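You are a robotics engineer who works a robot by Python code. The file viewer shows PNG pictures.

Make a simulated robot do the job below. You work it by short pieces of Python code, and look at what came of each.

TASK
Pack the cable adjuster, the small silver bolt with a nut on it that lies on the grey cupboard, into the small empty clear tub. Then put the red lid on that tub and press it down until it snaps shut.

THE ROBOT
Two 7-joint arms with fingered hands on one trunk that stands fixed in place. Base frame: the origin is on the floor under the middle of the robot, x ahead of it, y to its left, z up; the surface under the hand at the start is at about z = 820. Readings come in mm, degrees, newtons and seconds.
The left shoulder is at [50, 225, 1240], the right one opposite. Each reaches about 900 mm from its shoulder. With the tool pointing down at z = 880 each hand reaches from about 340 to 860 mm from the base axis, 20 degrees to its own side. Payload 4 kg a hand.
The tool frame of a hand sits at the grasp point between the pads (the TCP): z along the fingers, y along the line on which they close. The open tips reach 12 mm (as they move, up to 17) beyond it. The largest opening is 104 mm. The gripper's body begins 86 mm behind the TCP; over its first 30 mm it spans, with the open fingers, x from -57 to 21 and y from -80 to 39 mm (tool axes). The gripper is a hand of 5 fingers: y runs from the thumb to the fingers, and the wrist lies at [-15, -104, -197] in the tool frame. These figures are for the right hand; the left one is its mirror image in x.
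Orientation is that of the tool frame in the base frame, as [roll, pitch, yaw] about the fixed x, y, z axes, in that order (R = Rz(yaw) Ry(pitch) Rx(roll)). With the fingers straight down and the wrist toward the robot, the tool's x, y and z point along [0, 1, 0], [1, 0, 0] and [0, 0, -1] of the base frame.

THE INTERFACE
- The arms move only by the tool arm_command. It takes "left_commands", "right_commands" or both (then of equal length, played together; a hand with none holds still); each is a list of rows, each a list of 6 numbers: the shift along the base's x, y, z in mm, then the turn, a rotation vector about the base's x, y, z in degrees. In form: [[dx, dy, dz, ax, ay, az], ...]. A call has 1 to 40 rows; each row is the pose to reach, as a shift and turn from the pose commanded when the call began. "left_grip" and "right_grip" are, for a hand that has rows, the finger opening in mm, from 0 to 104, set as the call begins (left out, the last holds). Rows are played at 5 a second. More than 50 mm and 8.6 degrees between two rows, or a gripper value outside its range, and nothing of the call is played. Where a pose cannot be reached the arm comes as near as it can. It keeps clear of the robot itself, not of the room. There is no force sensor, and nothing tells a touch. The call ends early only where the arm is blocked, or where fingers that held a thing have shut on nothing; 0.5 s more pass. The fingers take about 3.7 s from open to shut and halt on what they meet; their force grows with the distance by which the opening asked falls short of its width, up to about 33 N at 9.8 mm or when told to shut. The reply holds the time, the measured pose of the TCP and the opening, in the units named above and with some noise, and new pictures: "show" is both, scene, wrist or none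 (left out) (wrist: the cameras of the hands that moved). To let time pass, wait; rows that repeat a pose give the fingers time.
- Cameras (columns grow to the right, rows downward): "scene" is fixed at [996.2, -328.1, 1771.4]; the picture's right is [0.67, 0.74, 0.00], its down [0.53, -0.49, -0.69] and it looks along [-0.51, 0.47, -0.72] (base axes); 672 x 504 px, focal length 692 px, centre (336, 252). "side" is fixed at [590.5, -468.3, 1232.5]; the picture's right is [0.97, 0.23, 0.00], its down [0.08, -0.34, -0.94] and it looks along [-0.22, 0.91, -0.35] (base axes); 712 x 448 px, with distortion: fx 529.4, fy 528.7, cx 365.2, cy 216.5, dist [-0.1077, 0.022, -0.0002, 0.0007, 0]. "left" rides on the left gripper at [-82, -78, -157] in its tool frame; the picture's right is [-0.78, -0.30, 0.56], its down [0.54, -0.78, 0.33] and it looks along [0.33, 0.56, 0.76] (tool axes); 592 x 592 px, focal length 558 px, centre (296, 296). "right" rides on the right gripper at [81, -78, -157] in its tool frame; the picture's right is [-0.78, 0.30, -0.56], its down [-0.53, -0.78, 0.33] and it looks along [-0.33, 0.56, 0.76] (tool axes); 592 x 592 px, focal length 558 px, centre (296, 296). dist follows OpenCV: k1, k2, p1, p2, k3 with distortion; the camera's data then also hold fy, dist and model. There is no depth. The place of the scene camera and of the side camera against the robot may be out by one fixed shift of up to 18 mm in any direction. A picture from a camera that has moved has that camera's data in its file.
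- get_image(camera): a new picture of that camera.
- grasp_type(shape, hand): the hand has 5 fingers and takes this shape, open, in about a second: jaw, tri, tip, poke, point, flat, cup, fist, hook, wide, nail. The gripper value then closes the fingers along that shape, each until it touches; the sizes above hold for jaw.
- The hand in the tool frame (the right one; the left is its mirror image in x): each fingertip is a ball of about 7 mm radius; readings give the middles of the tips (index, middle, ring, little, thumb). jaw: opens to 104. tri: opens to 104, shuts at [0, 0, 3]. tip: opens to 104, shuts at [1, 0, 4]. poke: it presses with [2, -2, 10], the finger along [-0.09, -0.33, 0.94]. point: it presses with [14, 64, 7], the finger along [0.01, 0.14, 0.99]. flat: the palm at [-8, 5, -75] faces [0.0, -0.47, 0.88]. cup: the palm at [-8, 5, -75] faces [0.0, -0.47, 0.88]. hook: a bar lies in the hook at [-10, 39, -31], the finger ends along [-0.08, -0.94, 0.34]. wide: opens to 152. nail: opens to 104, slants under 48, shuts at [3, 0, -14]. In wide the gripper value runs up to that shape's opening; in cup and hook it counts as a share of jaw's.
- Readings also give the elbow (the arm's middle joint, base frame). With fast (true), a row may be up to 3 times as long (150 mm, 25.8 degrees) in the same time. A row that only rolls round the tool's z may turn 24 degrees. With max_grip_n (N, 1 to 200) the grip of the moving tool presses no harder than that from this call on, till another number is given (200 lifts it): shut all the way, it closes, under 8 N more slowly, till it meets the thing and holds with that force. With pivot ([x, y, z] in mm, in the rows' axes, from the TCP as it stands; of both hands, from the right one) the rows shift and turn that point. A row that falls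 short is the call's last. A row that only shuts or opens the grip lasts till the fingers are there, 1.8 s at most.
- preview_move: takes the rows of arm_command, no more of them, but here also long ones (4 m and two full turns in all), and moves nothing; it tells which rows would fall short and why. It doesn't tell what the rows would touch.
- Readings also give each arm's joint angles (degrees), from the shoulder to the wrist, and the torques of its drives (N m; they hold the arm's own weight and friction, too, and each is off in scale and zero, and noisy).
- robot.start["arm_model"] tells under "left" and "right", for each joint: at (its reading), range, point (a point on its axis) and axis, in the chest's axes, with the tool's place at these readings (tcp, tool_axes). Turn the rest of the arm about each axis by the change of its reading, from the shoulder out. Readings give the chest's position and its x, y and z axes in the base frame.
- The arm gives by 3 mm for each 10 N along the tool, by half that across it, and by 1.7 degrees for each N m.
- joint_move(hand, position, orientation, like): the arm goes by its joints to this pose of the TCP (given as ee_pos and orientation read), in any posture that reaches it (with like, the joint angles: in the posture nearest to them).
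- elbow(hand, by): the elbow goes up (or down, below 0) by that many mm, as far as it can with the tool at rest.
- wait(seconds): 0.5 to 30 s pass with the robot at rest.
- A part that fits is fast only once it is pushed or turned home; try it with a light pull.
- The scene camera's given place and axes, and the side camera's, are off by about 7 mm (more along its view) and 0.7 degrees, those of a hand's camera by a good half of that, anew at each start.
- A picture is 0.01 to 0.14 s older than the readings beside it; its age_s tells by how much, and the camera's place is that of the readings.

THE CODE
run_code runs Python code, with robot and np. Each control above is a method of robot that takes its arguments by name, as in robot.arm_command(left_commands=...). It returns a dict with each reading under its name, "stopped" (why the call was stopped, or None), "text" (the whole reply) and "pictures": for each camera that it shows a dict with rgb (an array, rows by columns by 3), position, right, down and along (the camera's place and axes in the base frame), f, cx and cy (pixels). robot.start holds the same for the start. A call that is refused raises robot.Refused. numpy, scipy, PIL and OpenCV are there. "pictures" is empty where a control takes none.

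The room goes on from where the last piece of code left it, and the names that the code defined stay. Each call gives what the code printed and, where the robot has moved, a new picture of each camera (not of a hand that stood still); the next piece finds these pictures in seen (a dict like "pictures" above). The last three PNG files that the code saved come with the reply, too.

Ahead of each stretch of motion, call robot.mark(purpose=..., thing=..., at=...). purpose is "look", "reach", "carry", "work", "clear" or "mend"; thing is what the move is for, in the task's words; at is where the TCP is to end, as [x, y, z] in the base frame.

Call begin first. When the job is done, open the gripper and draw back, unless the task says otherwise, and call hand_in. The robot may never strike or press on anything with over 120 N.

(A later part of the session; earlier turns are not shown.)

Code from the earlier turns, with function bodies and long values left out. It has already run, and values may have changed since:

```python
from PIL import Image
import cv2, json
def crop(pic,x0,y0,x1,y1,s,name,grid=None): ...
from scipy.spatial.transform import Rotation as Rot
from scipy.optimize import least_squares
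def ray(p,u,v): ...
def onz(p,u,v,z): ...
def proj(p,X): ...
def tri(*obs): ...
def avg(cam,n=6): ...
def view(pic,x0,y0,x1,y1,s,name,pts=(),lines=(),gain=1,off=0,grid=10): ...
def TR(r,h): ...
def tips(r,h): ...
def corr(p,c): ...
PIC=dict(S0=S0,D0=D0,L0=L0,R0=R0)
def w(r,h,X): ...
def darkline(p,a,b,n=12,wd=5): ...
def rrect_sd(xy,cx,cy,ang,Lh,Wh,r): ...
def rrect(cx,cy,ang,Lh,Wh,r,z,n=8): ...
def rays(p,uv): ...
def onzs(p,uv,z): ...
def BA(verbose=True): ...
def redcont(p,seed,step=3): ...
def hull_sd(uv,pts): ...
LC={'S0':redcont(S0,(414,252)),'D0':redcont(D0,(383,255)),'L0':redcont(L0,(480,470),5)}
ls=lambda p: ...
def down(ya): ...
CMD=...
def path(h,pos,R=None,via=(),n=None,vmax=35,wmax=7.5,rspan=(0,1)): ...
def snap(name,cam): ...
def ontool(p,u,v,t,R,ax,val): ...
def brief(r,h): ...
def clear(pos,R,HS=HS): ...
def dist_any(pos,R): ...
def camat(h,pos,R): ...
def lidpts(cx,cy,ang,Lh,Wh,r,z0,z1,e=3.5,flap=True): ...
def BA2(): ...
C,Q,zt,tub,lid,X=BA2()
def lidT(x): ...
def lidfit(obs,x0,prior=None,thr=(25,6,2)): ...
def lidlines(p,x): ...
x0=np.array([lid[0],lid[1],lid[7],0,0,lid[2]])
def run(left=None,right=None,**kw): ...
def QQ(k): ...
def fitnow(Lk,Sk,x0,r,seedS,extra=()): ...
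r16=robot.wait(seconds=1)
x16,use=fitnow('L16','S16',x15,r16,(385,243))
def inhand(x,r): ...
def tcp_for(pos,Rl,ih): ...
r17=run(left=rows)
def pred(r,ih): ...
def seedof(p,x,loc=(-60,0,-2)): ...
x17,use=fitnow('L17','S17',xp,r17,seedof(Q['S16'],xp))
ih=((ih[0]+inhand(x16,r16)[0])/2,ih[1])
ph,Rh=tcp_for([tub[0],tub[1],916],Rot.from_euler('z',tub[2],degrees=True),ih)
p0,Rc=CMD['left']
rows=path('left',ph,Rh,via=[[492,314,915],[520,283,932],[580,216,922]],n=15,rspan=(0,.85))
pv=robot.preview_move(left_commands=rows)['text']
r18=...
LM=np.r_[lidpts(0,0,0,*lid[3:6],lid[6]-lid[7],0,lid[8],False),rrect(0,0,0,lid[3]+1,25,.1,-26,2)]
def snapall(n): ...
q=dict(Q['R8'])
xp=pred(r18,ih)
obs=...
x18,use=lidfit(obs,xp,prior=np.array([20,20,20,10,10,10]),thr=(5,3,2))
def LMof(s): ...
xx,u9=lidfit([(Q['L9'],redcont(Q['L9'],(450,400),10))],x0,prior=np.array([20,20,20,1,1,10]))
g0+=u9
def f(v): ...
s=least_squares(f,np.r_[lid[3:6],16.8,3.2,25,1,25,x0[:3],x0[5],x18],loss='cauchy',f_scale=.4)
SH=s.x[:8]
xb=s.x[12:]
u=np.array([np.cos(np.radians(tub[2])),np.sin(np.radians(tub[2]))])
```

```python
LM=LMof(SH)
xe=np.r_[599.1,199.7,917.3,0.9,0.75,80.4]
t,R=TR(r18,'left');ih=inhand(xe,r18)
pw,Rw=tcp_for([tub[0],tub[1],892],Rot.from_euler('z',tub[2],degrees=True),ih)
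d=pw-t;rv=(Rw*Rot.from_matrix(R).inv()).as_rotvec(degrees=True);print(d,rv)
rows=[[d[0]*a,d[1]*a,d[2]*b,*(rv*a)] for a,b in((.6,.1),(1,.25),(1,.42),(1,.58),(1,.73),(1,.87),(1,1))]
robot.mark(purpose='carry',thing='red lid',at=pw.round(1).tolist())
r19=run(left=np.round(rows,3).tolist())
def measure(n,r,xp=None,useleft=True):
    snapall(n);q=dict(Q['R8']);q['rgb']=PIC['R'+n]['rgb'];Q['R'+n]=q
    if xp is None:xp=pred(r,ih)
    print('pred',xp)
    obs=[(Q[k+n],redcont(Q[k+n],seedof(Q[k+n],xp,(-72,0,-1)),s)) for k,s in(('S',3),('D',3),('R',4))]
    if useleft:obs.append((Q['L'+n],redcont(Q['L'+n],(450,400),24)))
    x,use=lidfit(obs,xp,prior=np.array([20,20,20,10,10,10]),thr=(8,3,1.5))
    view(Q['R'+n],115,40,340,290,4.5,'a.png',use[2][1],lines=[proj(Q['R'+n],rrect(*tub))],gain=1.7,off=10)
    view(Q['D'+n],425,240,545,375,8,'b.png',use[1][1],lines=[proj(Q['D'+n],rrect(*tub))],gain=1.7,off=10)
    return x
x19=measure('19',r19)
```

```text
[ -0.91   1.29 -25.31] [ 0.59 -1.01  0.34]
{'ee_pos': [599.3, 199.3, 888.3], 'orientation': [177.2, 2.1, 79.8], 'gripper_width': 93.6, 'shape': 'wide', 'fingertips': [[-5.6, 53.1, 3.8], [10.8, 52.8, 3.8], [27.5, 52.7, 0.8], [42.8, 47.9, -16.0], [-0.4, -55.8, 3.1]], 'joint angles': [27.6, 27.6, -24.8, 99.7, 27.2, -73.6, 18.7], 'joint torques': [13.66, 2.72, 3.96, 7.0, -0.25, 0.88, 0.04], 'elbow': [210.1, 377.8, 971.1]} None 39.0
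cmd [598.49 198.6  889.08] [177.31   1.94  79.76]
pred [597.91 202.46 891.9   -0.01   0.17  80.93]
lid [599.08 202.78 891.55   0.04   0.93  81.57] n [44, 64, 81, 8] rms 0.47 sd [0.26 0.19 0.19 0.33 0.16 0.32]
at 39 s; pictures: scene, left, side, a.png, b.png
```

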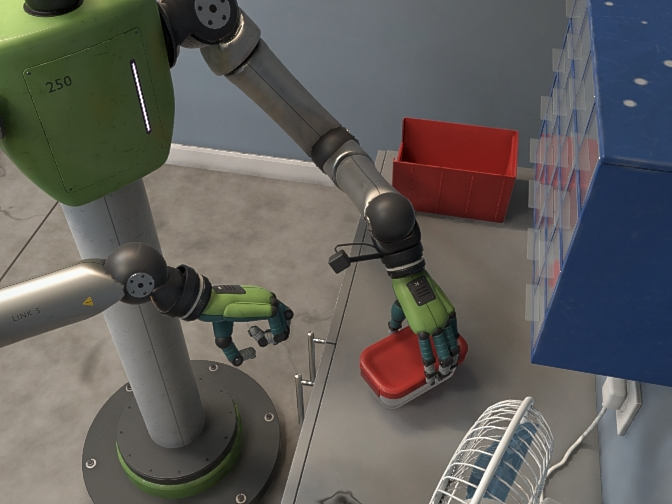

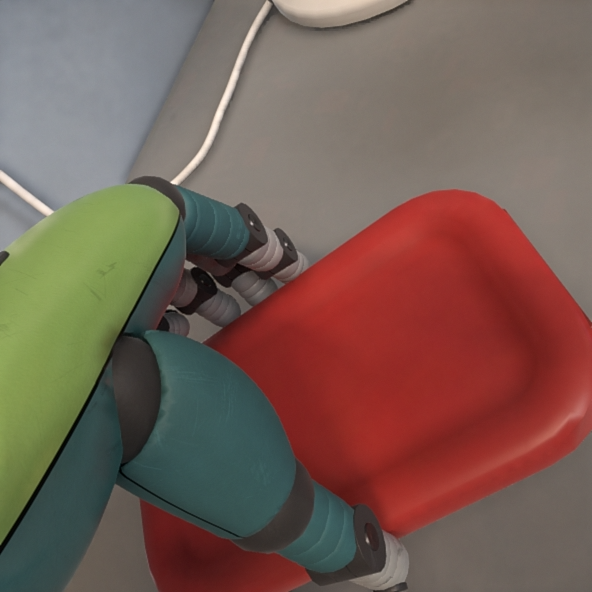

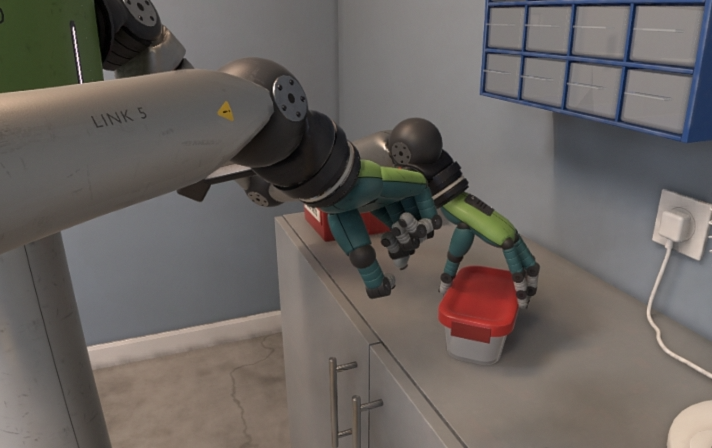

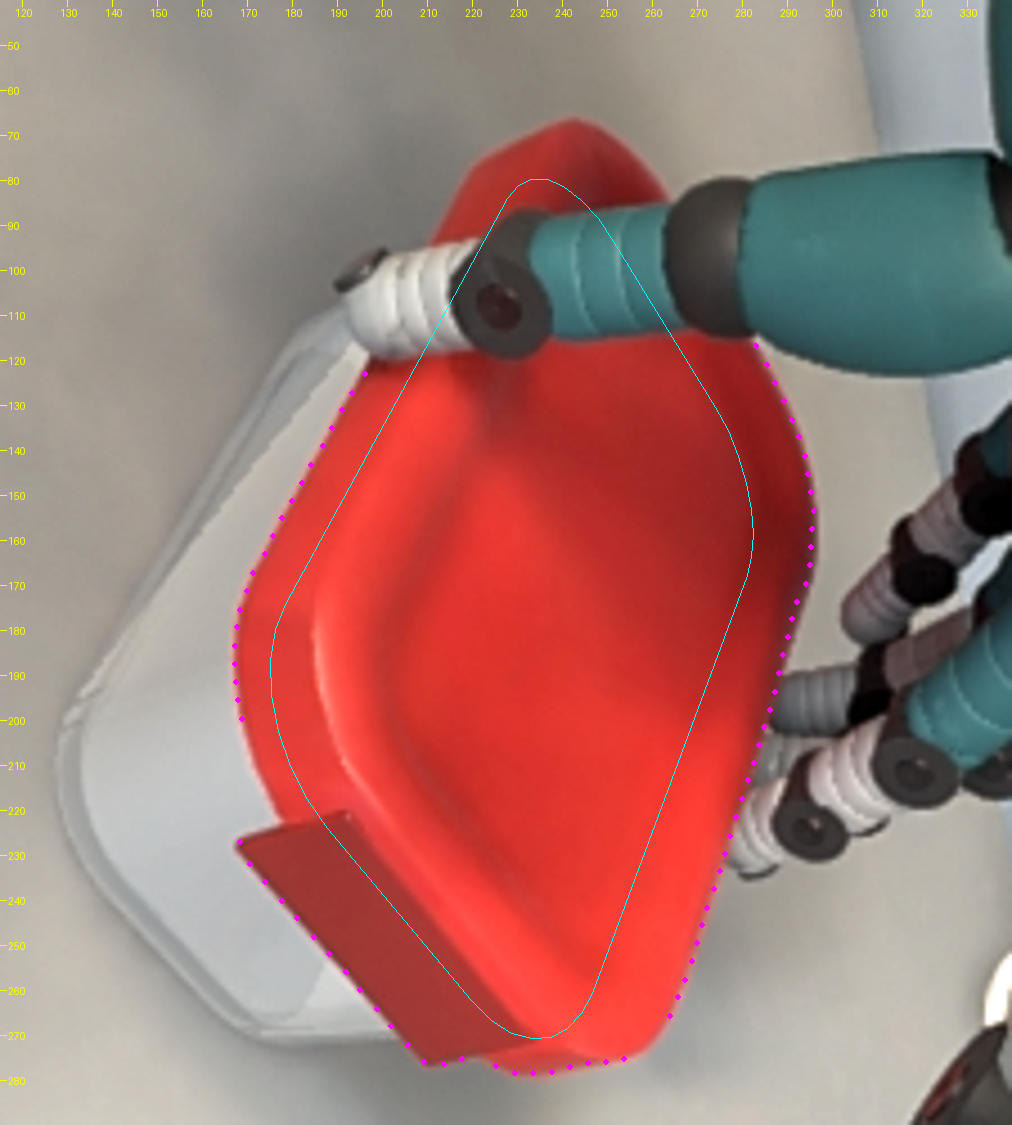

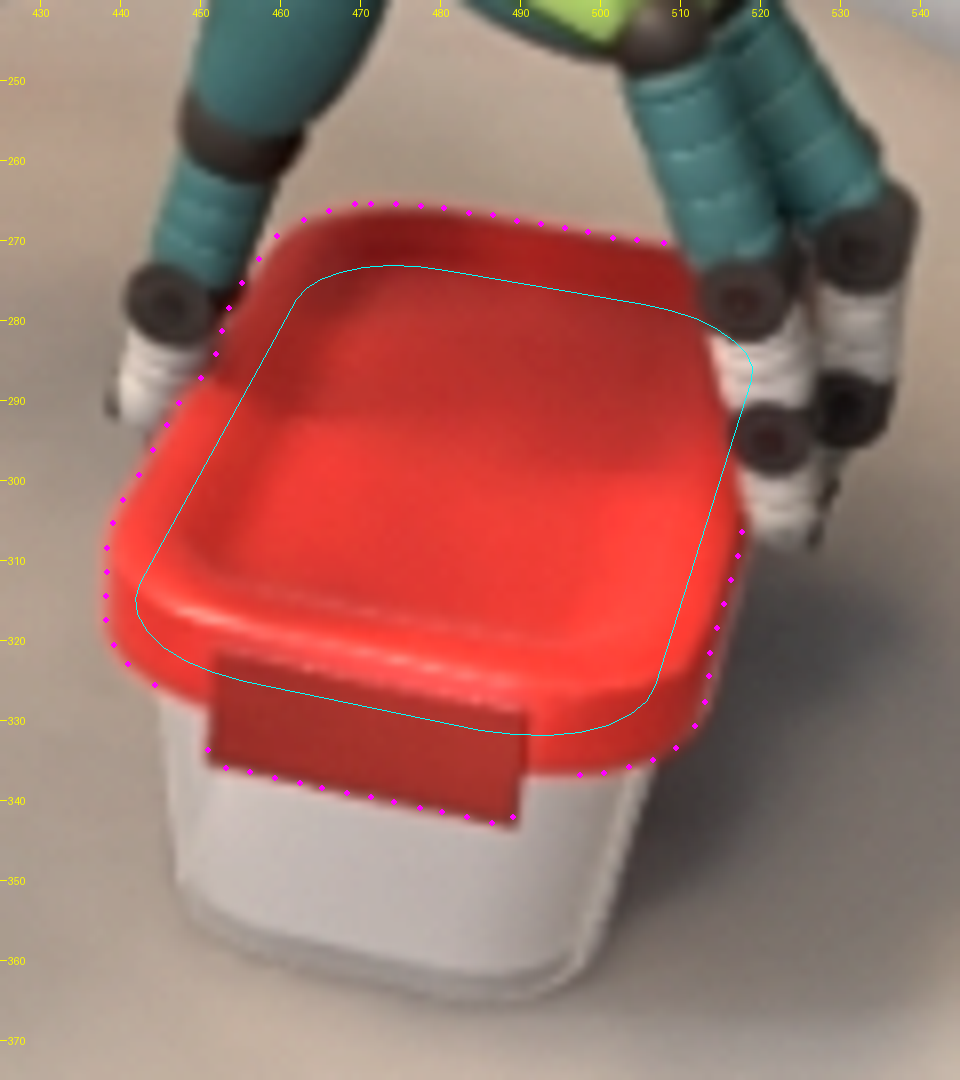

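```python
AM=robot.start['arm_model']
def jac(r,h):
    m=AM[h];q=np.array(r[h+'_joint angles'])-m['at'];P=np.array(m['point'],float);A=np.array(m['axis'],float);t=np.array(m['tcp'],float)
    for i in range(7):
        R=Rot.from_rotvec(A[i]*q[i],degrees=True)
        if i<6:P[i+1:]=R.apply(P[i+1:]-P[i])+P[i];A[i+1:]=R.apply(A[i+1:])
        t=R.apply(t-P[i])+P[i]
    return np.cross(A,(t-P)/1000)
def force(r,r0,h='left'):
    wt=1/np.array([.6,.5,.4,.4,.1,.1,.05]);d=np.array(r0[h+'_joint torques'])-r[h+'_joint torques']
    return np.linalg.lstsq(jac(r,h)*wt[:,None],d*wt,rcond=None)[0]
robot.mark(purpose='carry',thing='red lid',at=(CMD['left'][0]-[0,0,6]).round(1).tolist())
r20=run(left=[[0,0,z,0,0,0] for z in(-2,-4,-6)])
print('F',force(r20,r19))
x20=measure('20',r20)
```

```text
{'ee_pos': [600.2, 199.5, 887.0], 'orientation': [176.9, 2.1, 79.9], 'gripper_width': 93.3, 'shape': 'wide', 'fingertips': [[-5.6, 53.1, 3.8], [10.8, 52.8, 3.8], [27.5, 52.7, 0.8], [42.8, 47.9, -16.0], [-0.4, -55.8, 3.1]], 'joint angles': [27.3, 27.6, -24.8, 99.6, 27.0, -73.0, 18.7], 'joint torques': [10.72, 3.27, 2.55, 4.6, -0.21, 0.29, 0.0], 'elbow': [212.2, 382.9, 967.5]} None 39.8
cmd [598.49 198.6  883.08] [177.31   1.94  79.76]
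F [-0.78 -0.06  6.2 ]
pred [598.78 202.66 890.59  -0.31   0.17  81.04]
lid [598.9  202.56 890.49   0.74   0.09  81.39] n [43, 66, 82, 17] rms 0.47 sd [0.24 0.13 0.18 0.34 0.16 0.3 ]
at 40 s; pictures: scene, side, a.png, b.png
```

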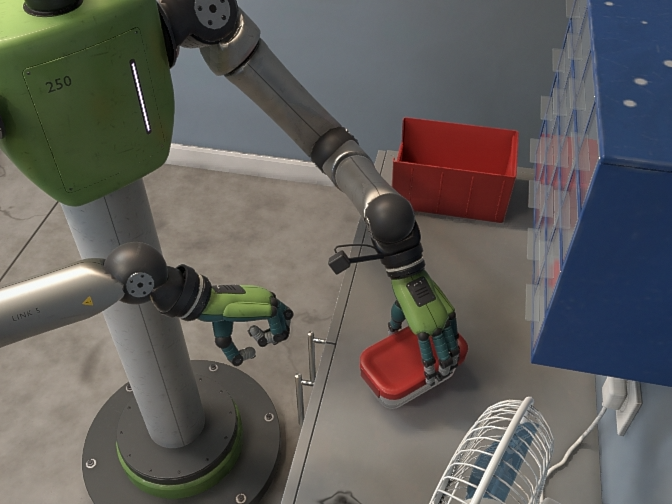

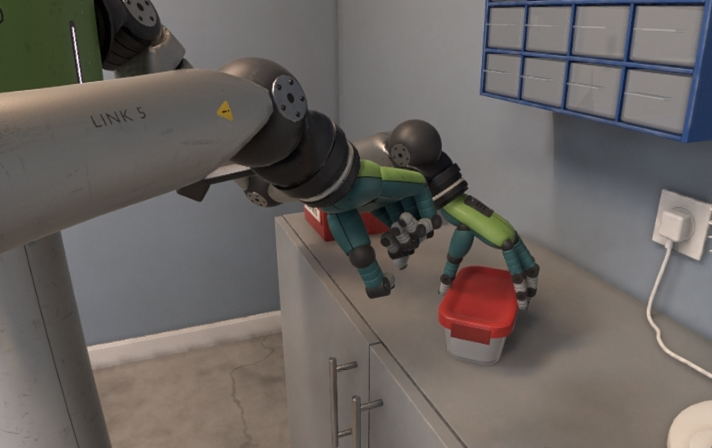

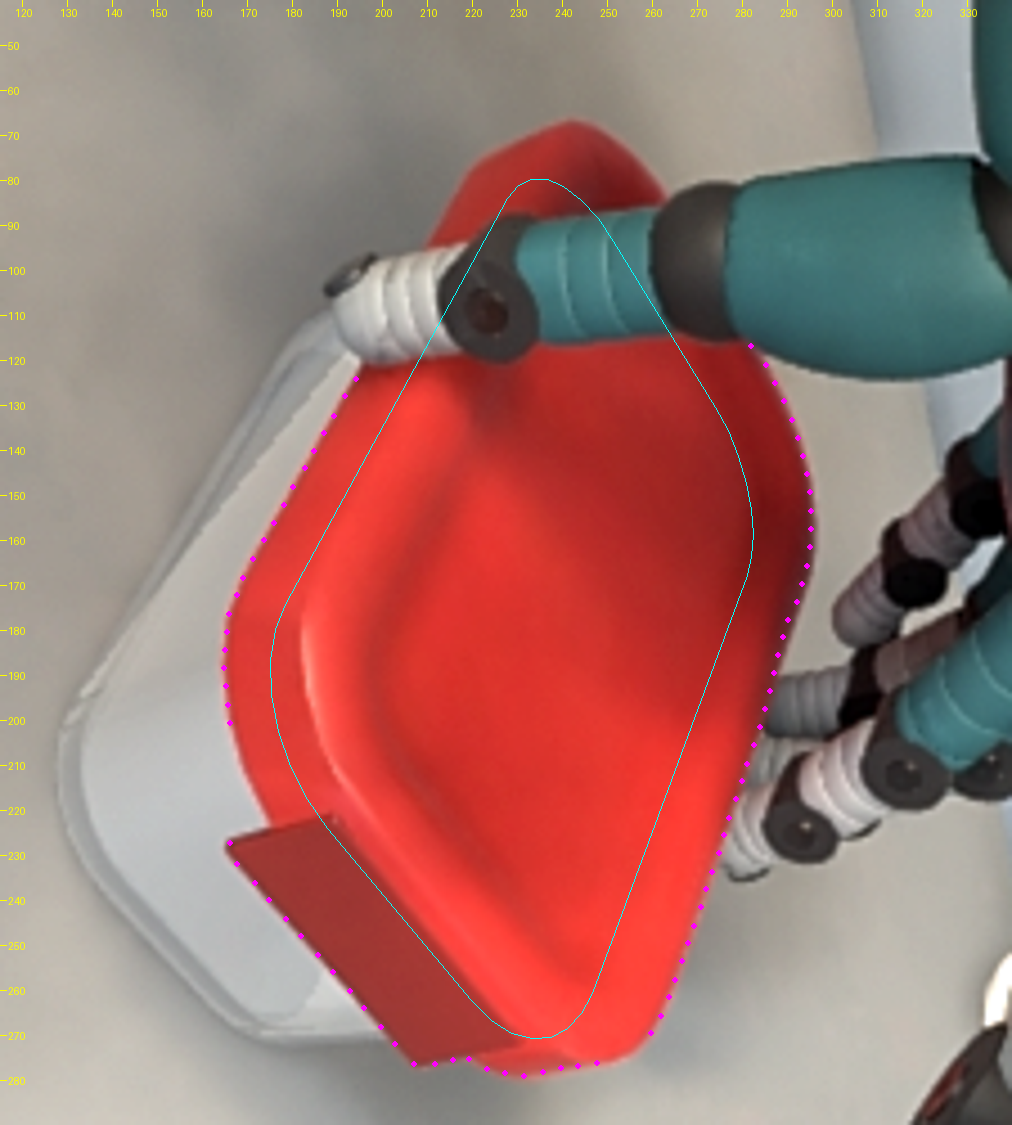

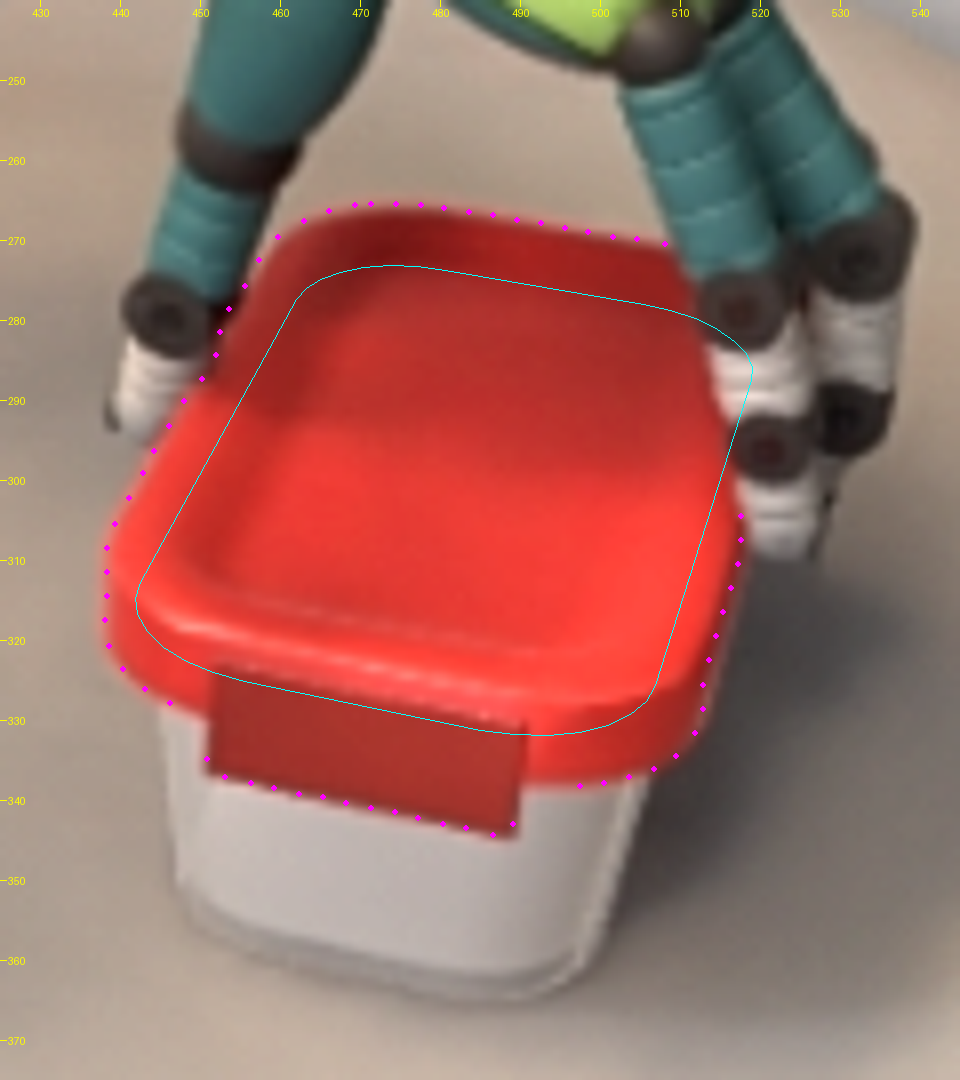

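```python
robot.mark(purpose='work',thing='red lid',at=[600,199.5,881])
r21=run(left=[[-.2*i,0,-3*i,0,0,0] for i in range(1,6)],max_grip_n=30)
print('F',force(r21,r19))
x21=measure('21',r21,x20)
```

```text
{'ee_pos': [598.5, 198.3, 883.0], 'orientation': [176.3, 2.2, 79.8], 'gripper_width': 93.6, 'shape': 'wide', 'fingertips': [[-6.0, 53.4, 3.8], [10.8, 52.8, 3.8], [28.0, 53.6, 0.4], [42.8, 47.9, -16.0], [-0.1, -55.0, 3.6]], 'joint angles': [26.7, 27.6, -24.8, 99.4, 26.6, -71.8, 18.6], 'joint torques': [-0.1, 3.67, -2.33, -2.72, 0.08, -1.67, -0.19], 'elbow': [206.1, 380.1, 965.9]} None 41.1
cmd [597.49 198.6  868.08] [177.31   1.94  79.76]
F [-2.99  0.67 26.8 ]
pred [598.9  202.56 890.49   0.74   0.09  81.39]
lid [599.46 201.91 889.3    1.11   0.06  81.22] n [44, 64, 70, 13] rms 0.54 sd [0.28 0.38 0.24 0.34 0.17 0.33]
at 41 s; pictures: scene, left, side, a.png, b.png
```

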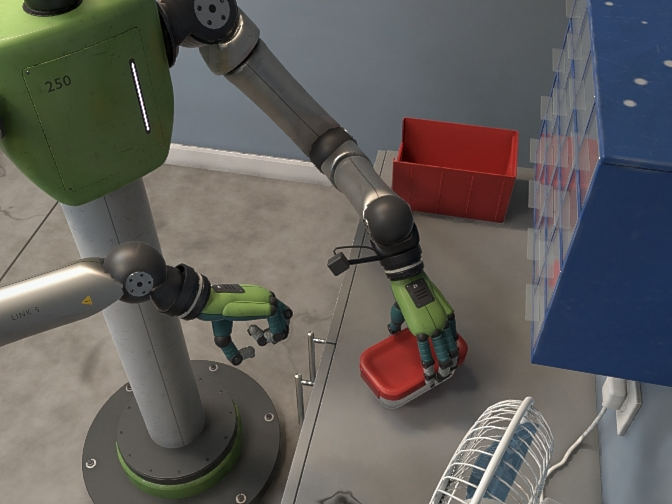

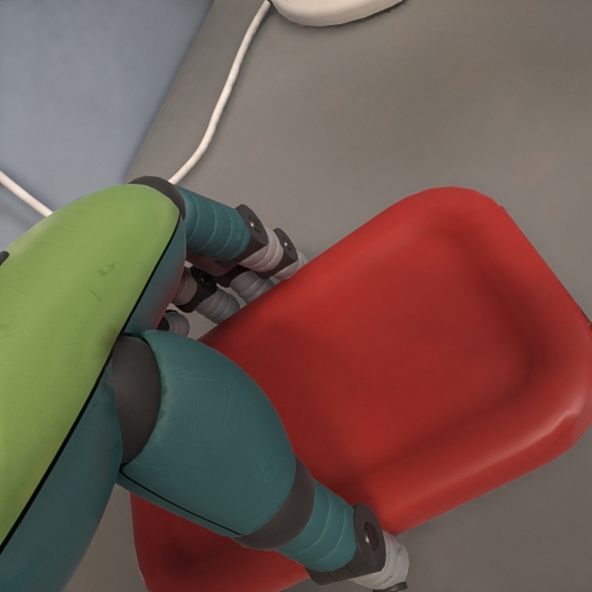

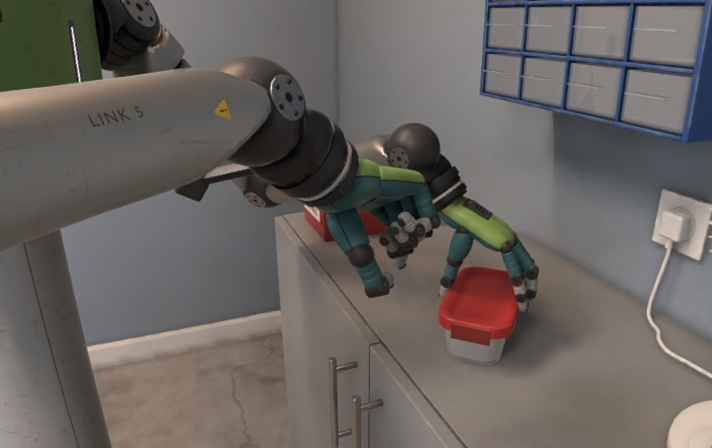

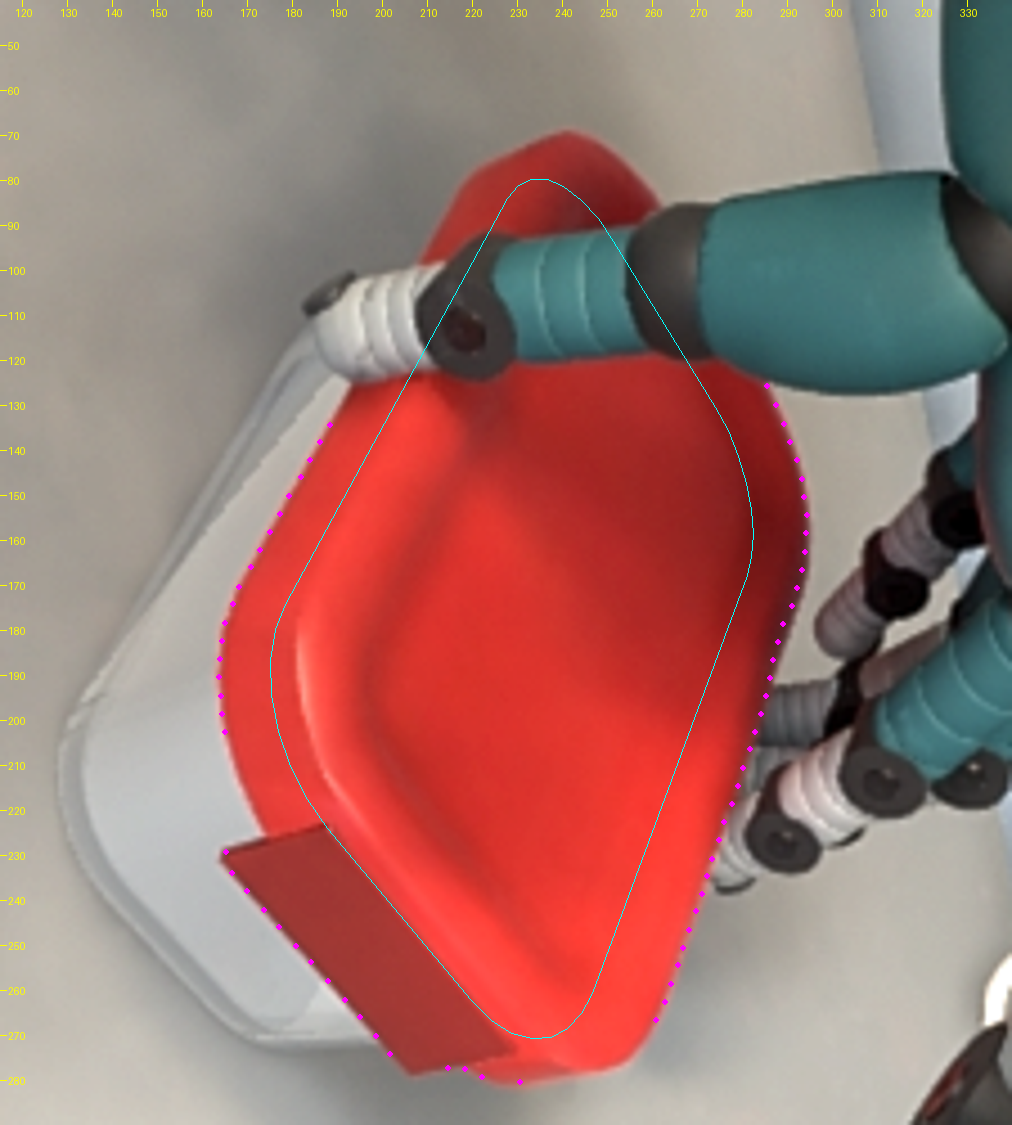

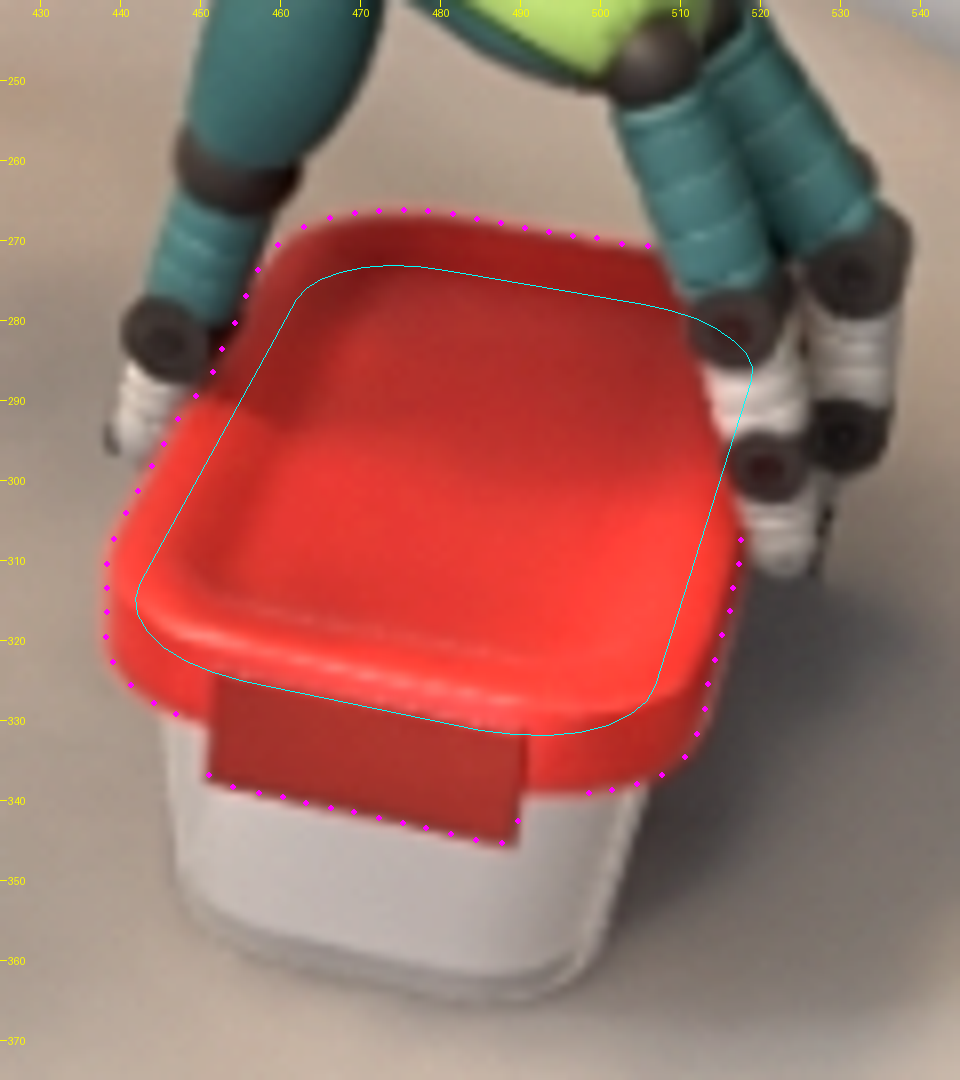

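```python
robot.mark(purpose='work',thing='red lid',at=[599,199,879])
r22=run(left=[[0,0,-3.5*i,0,0,0] for i in range(1,5)])
print('F',force(r22,r19))
x22=measure('22',r22,x21)
def edges(p):
    a=p['rgb'].astype(float);g=a[...,1]
    def e(cols,y0,y1):
        v=g[y0:y1,cols[0]:cols[1]].mean(1);lo,hi=v[:2].mean(),v[-2:].mean();return y1-((v-lo)/(hi-lo)).sum()
    return round(e((468,472),335,350),2),round(e((473,477),260,272),2)
for n in('19','20','21','22'):print(n,edges(PIC['D'+n]))
```

```text
{'ee_pos': [598.8, 198.6, 876.9], 'orientation': [175.8, 2.2, 79.6], 'gripper_width': 99.3, 'shape': 'wide', 'fingertips': [[-6.0, 53.4, 3.8], [10.8, 52.8, 3.8], [28.0, 53.6, 0.4], [42.8, 47.9, -16.0], [-0.1, -55.0, 3.6]], 'joint angles': [26.1, 27.5, -24.8, 98.9, 26.4, -70.3, 18.4], 'joint torques': [-5.35, 4.23, -4.72, -7.29, -0.19, -2.45, -0.39], 'elbow': [202.7, 378.5, 966.3]} None 42.1
cmd [597.49 198.6  854.08] [177.31   1.94  79.76]
F [-7.29  0.53 39.01]
pred [599.46 201.91 889.3    1.11   0.06  81.22]
lid [599.86 201.44 889.35   0.71   0.25  81.5 ] n [43, 63, 79, 7] rms 0.52 sd [0.28 0.24 0.21 0.33 0.17 0.36]
19 (np.float64(339.54), np.float64(266.18))
20 (np.float64(341.0), np.float64(266.13))
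21 (np.float64(342.07), np.float64(266.85))
22 (np.float64(342.14), np.float64(266.9))
at 42 s; pictures: scene, left, side, a.png, b.png
```

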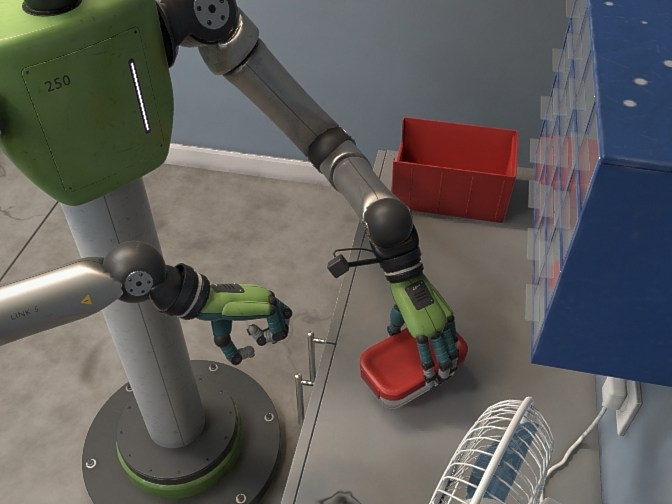

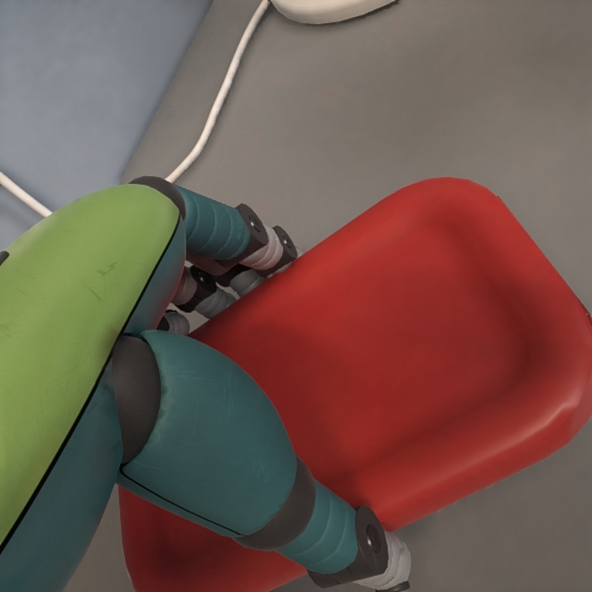

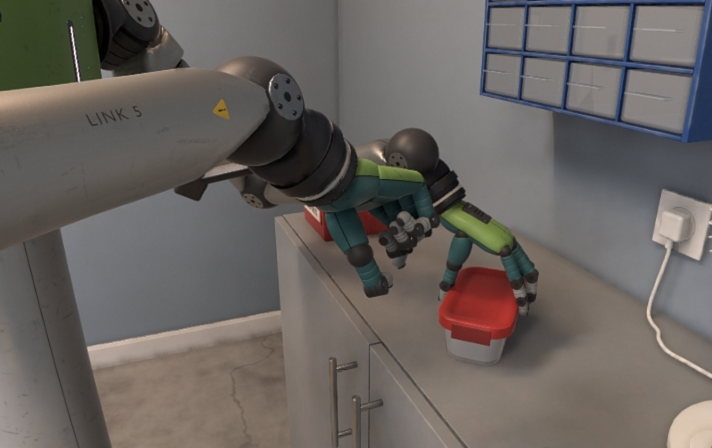

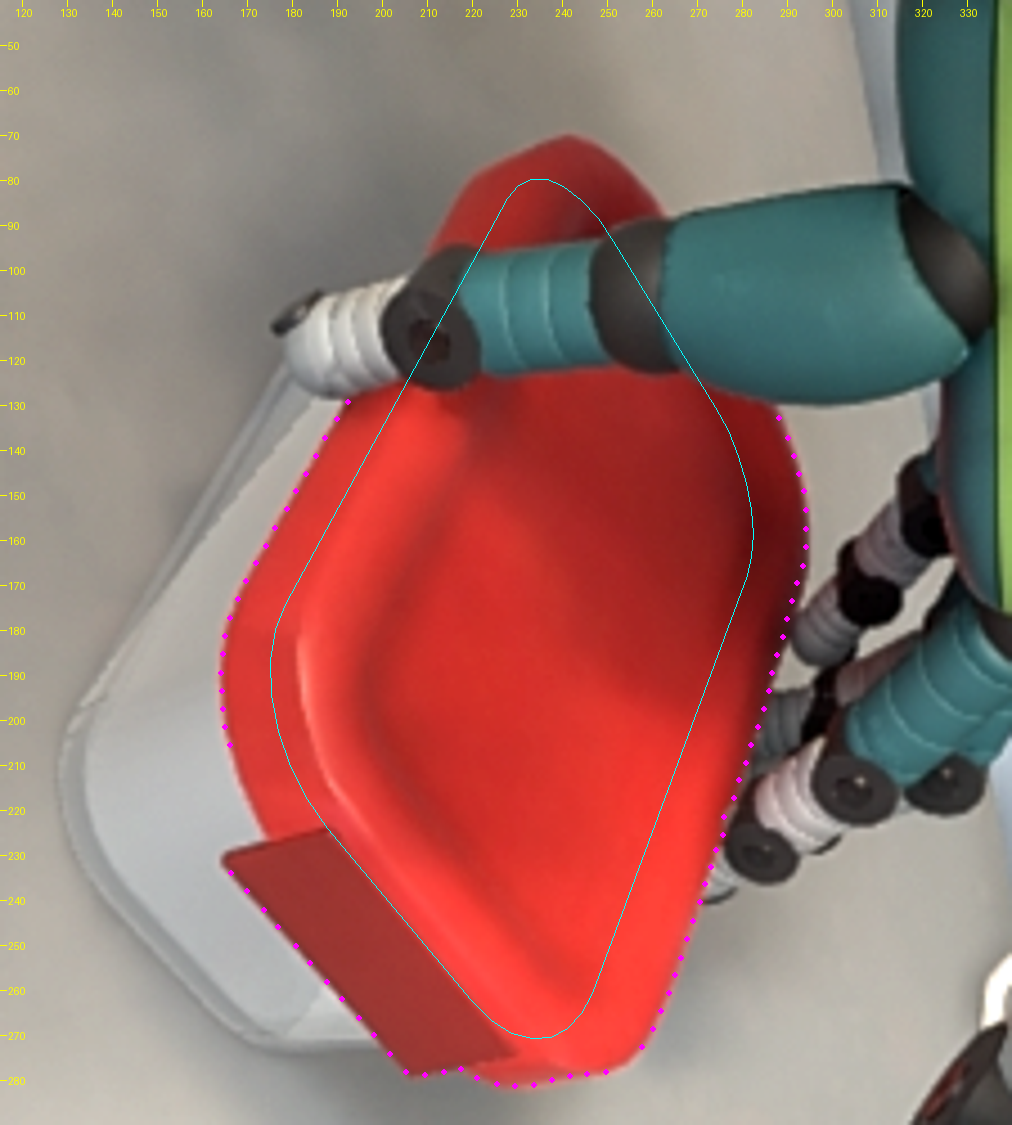

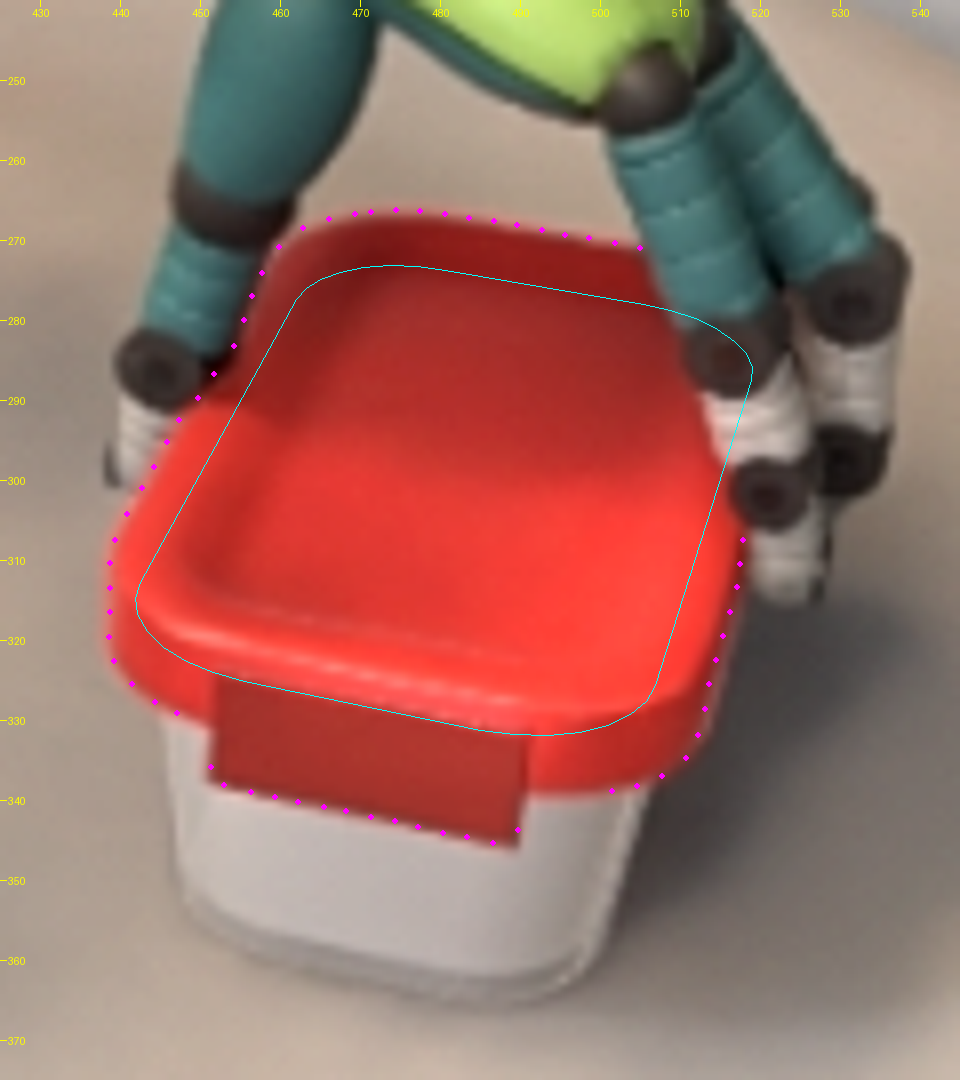

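```python
robot.mark(purpose='work',thing='red lid',at=[599,199,886])
r23=run(left=[[x,0,z,0,0,0] for x,z in((.2,6),(.5,13),(.8,20),(1,25),(1,29),(1,33))],max_grip_n=20)
print('F',force(r23,r19))
x23=measure('23',r23,x22+[0,0,5,0,0,0])
im=[Image.fromarray(np.clip((PIC[k]['rgb'][295:375,430:530]-40.)*2.2,0,255).astype(np.uint8)).resize((600,480),Image.BICUBIC) for k in('D22','D23')]
o=Image.new('RGB',(1200,480));o.paste(im[0],(0,0));o.paste(im[1],(600,0));o.save('c.png')
```

```text
{'ee_pos': [599.8, 199.0, 884.9], 'orientation': [177.1, 2.1, 79.7], 'gripper_width': 93.1, 'shape': 'wide', 'fingertips': [[-6.2, 54.9, 2.7], [11.0, 54.4, 4.1], [27.9, 53.7, 0.3], [42.8, 47.9, -16.0], [-0.3, -55.9, 3.7]], 'joint angles': [27.3, 27.5, -24.8, 99.5, 27.0, -73.2, 18.7], 'joint torques': [14.84, 3.11, 3.88, 7.25, -0.11, 0.79, 0.07], 'elbow': [210.4, 381.7, 969.5]} None 43.6
cmd [598.49 198.6  887.08] [177.31   1.94  79.76]
F [ 1.45 -0.1  -1.55]
pred [599.86 201.44 894.35   0.71   0.25  81.5 ]
lid [600.02 201.53 894.56   0.71  -1.97  81.79] n [44, 66, 83, 6] rms 0.46 sd [0.25 0.19 0.19 0.3  0.17 0.32]
at 44 s; pictures: scene, left, side, a.png, b.png, c.png
```

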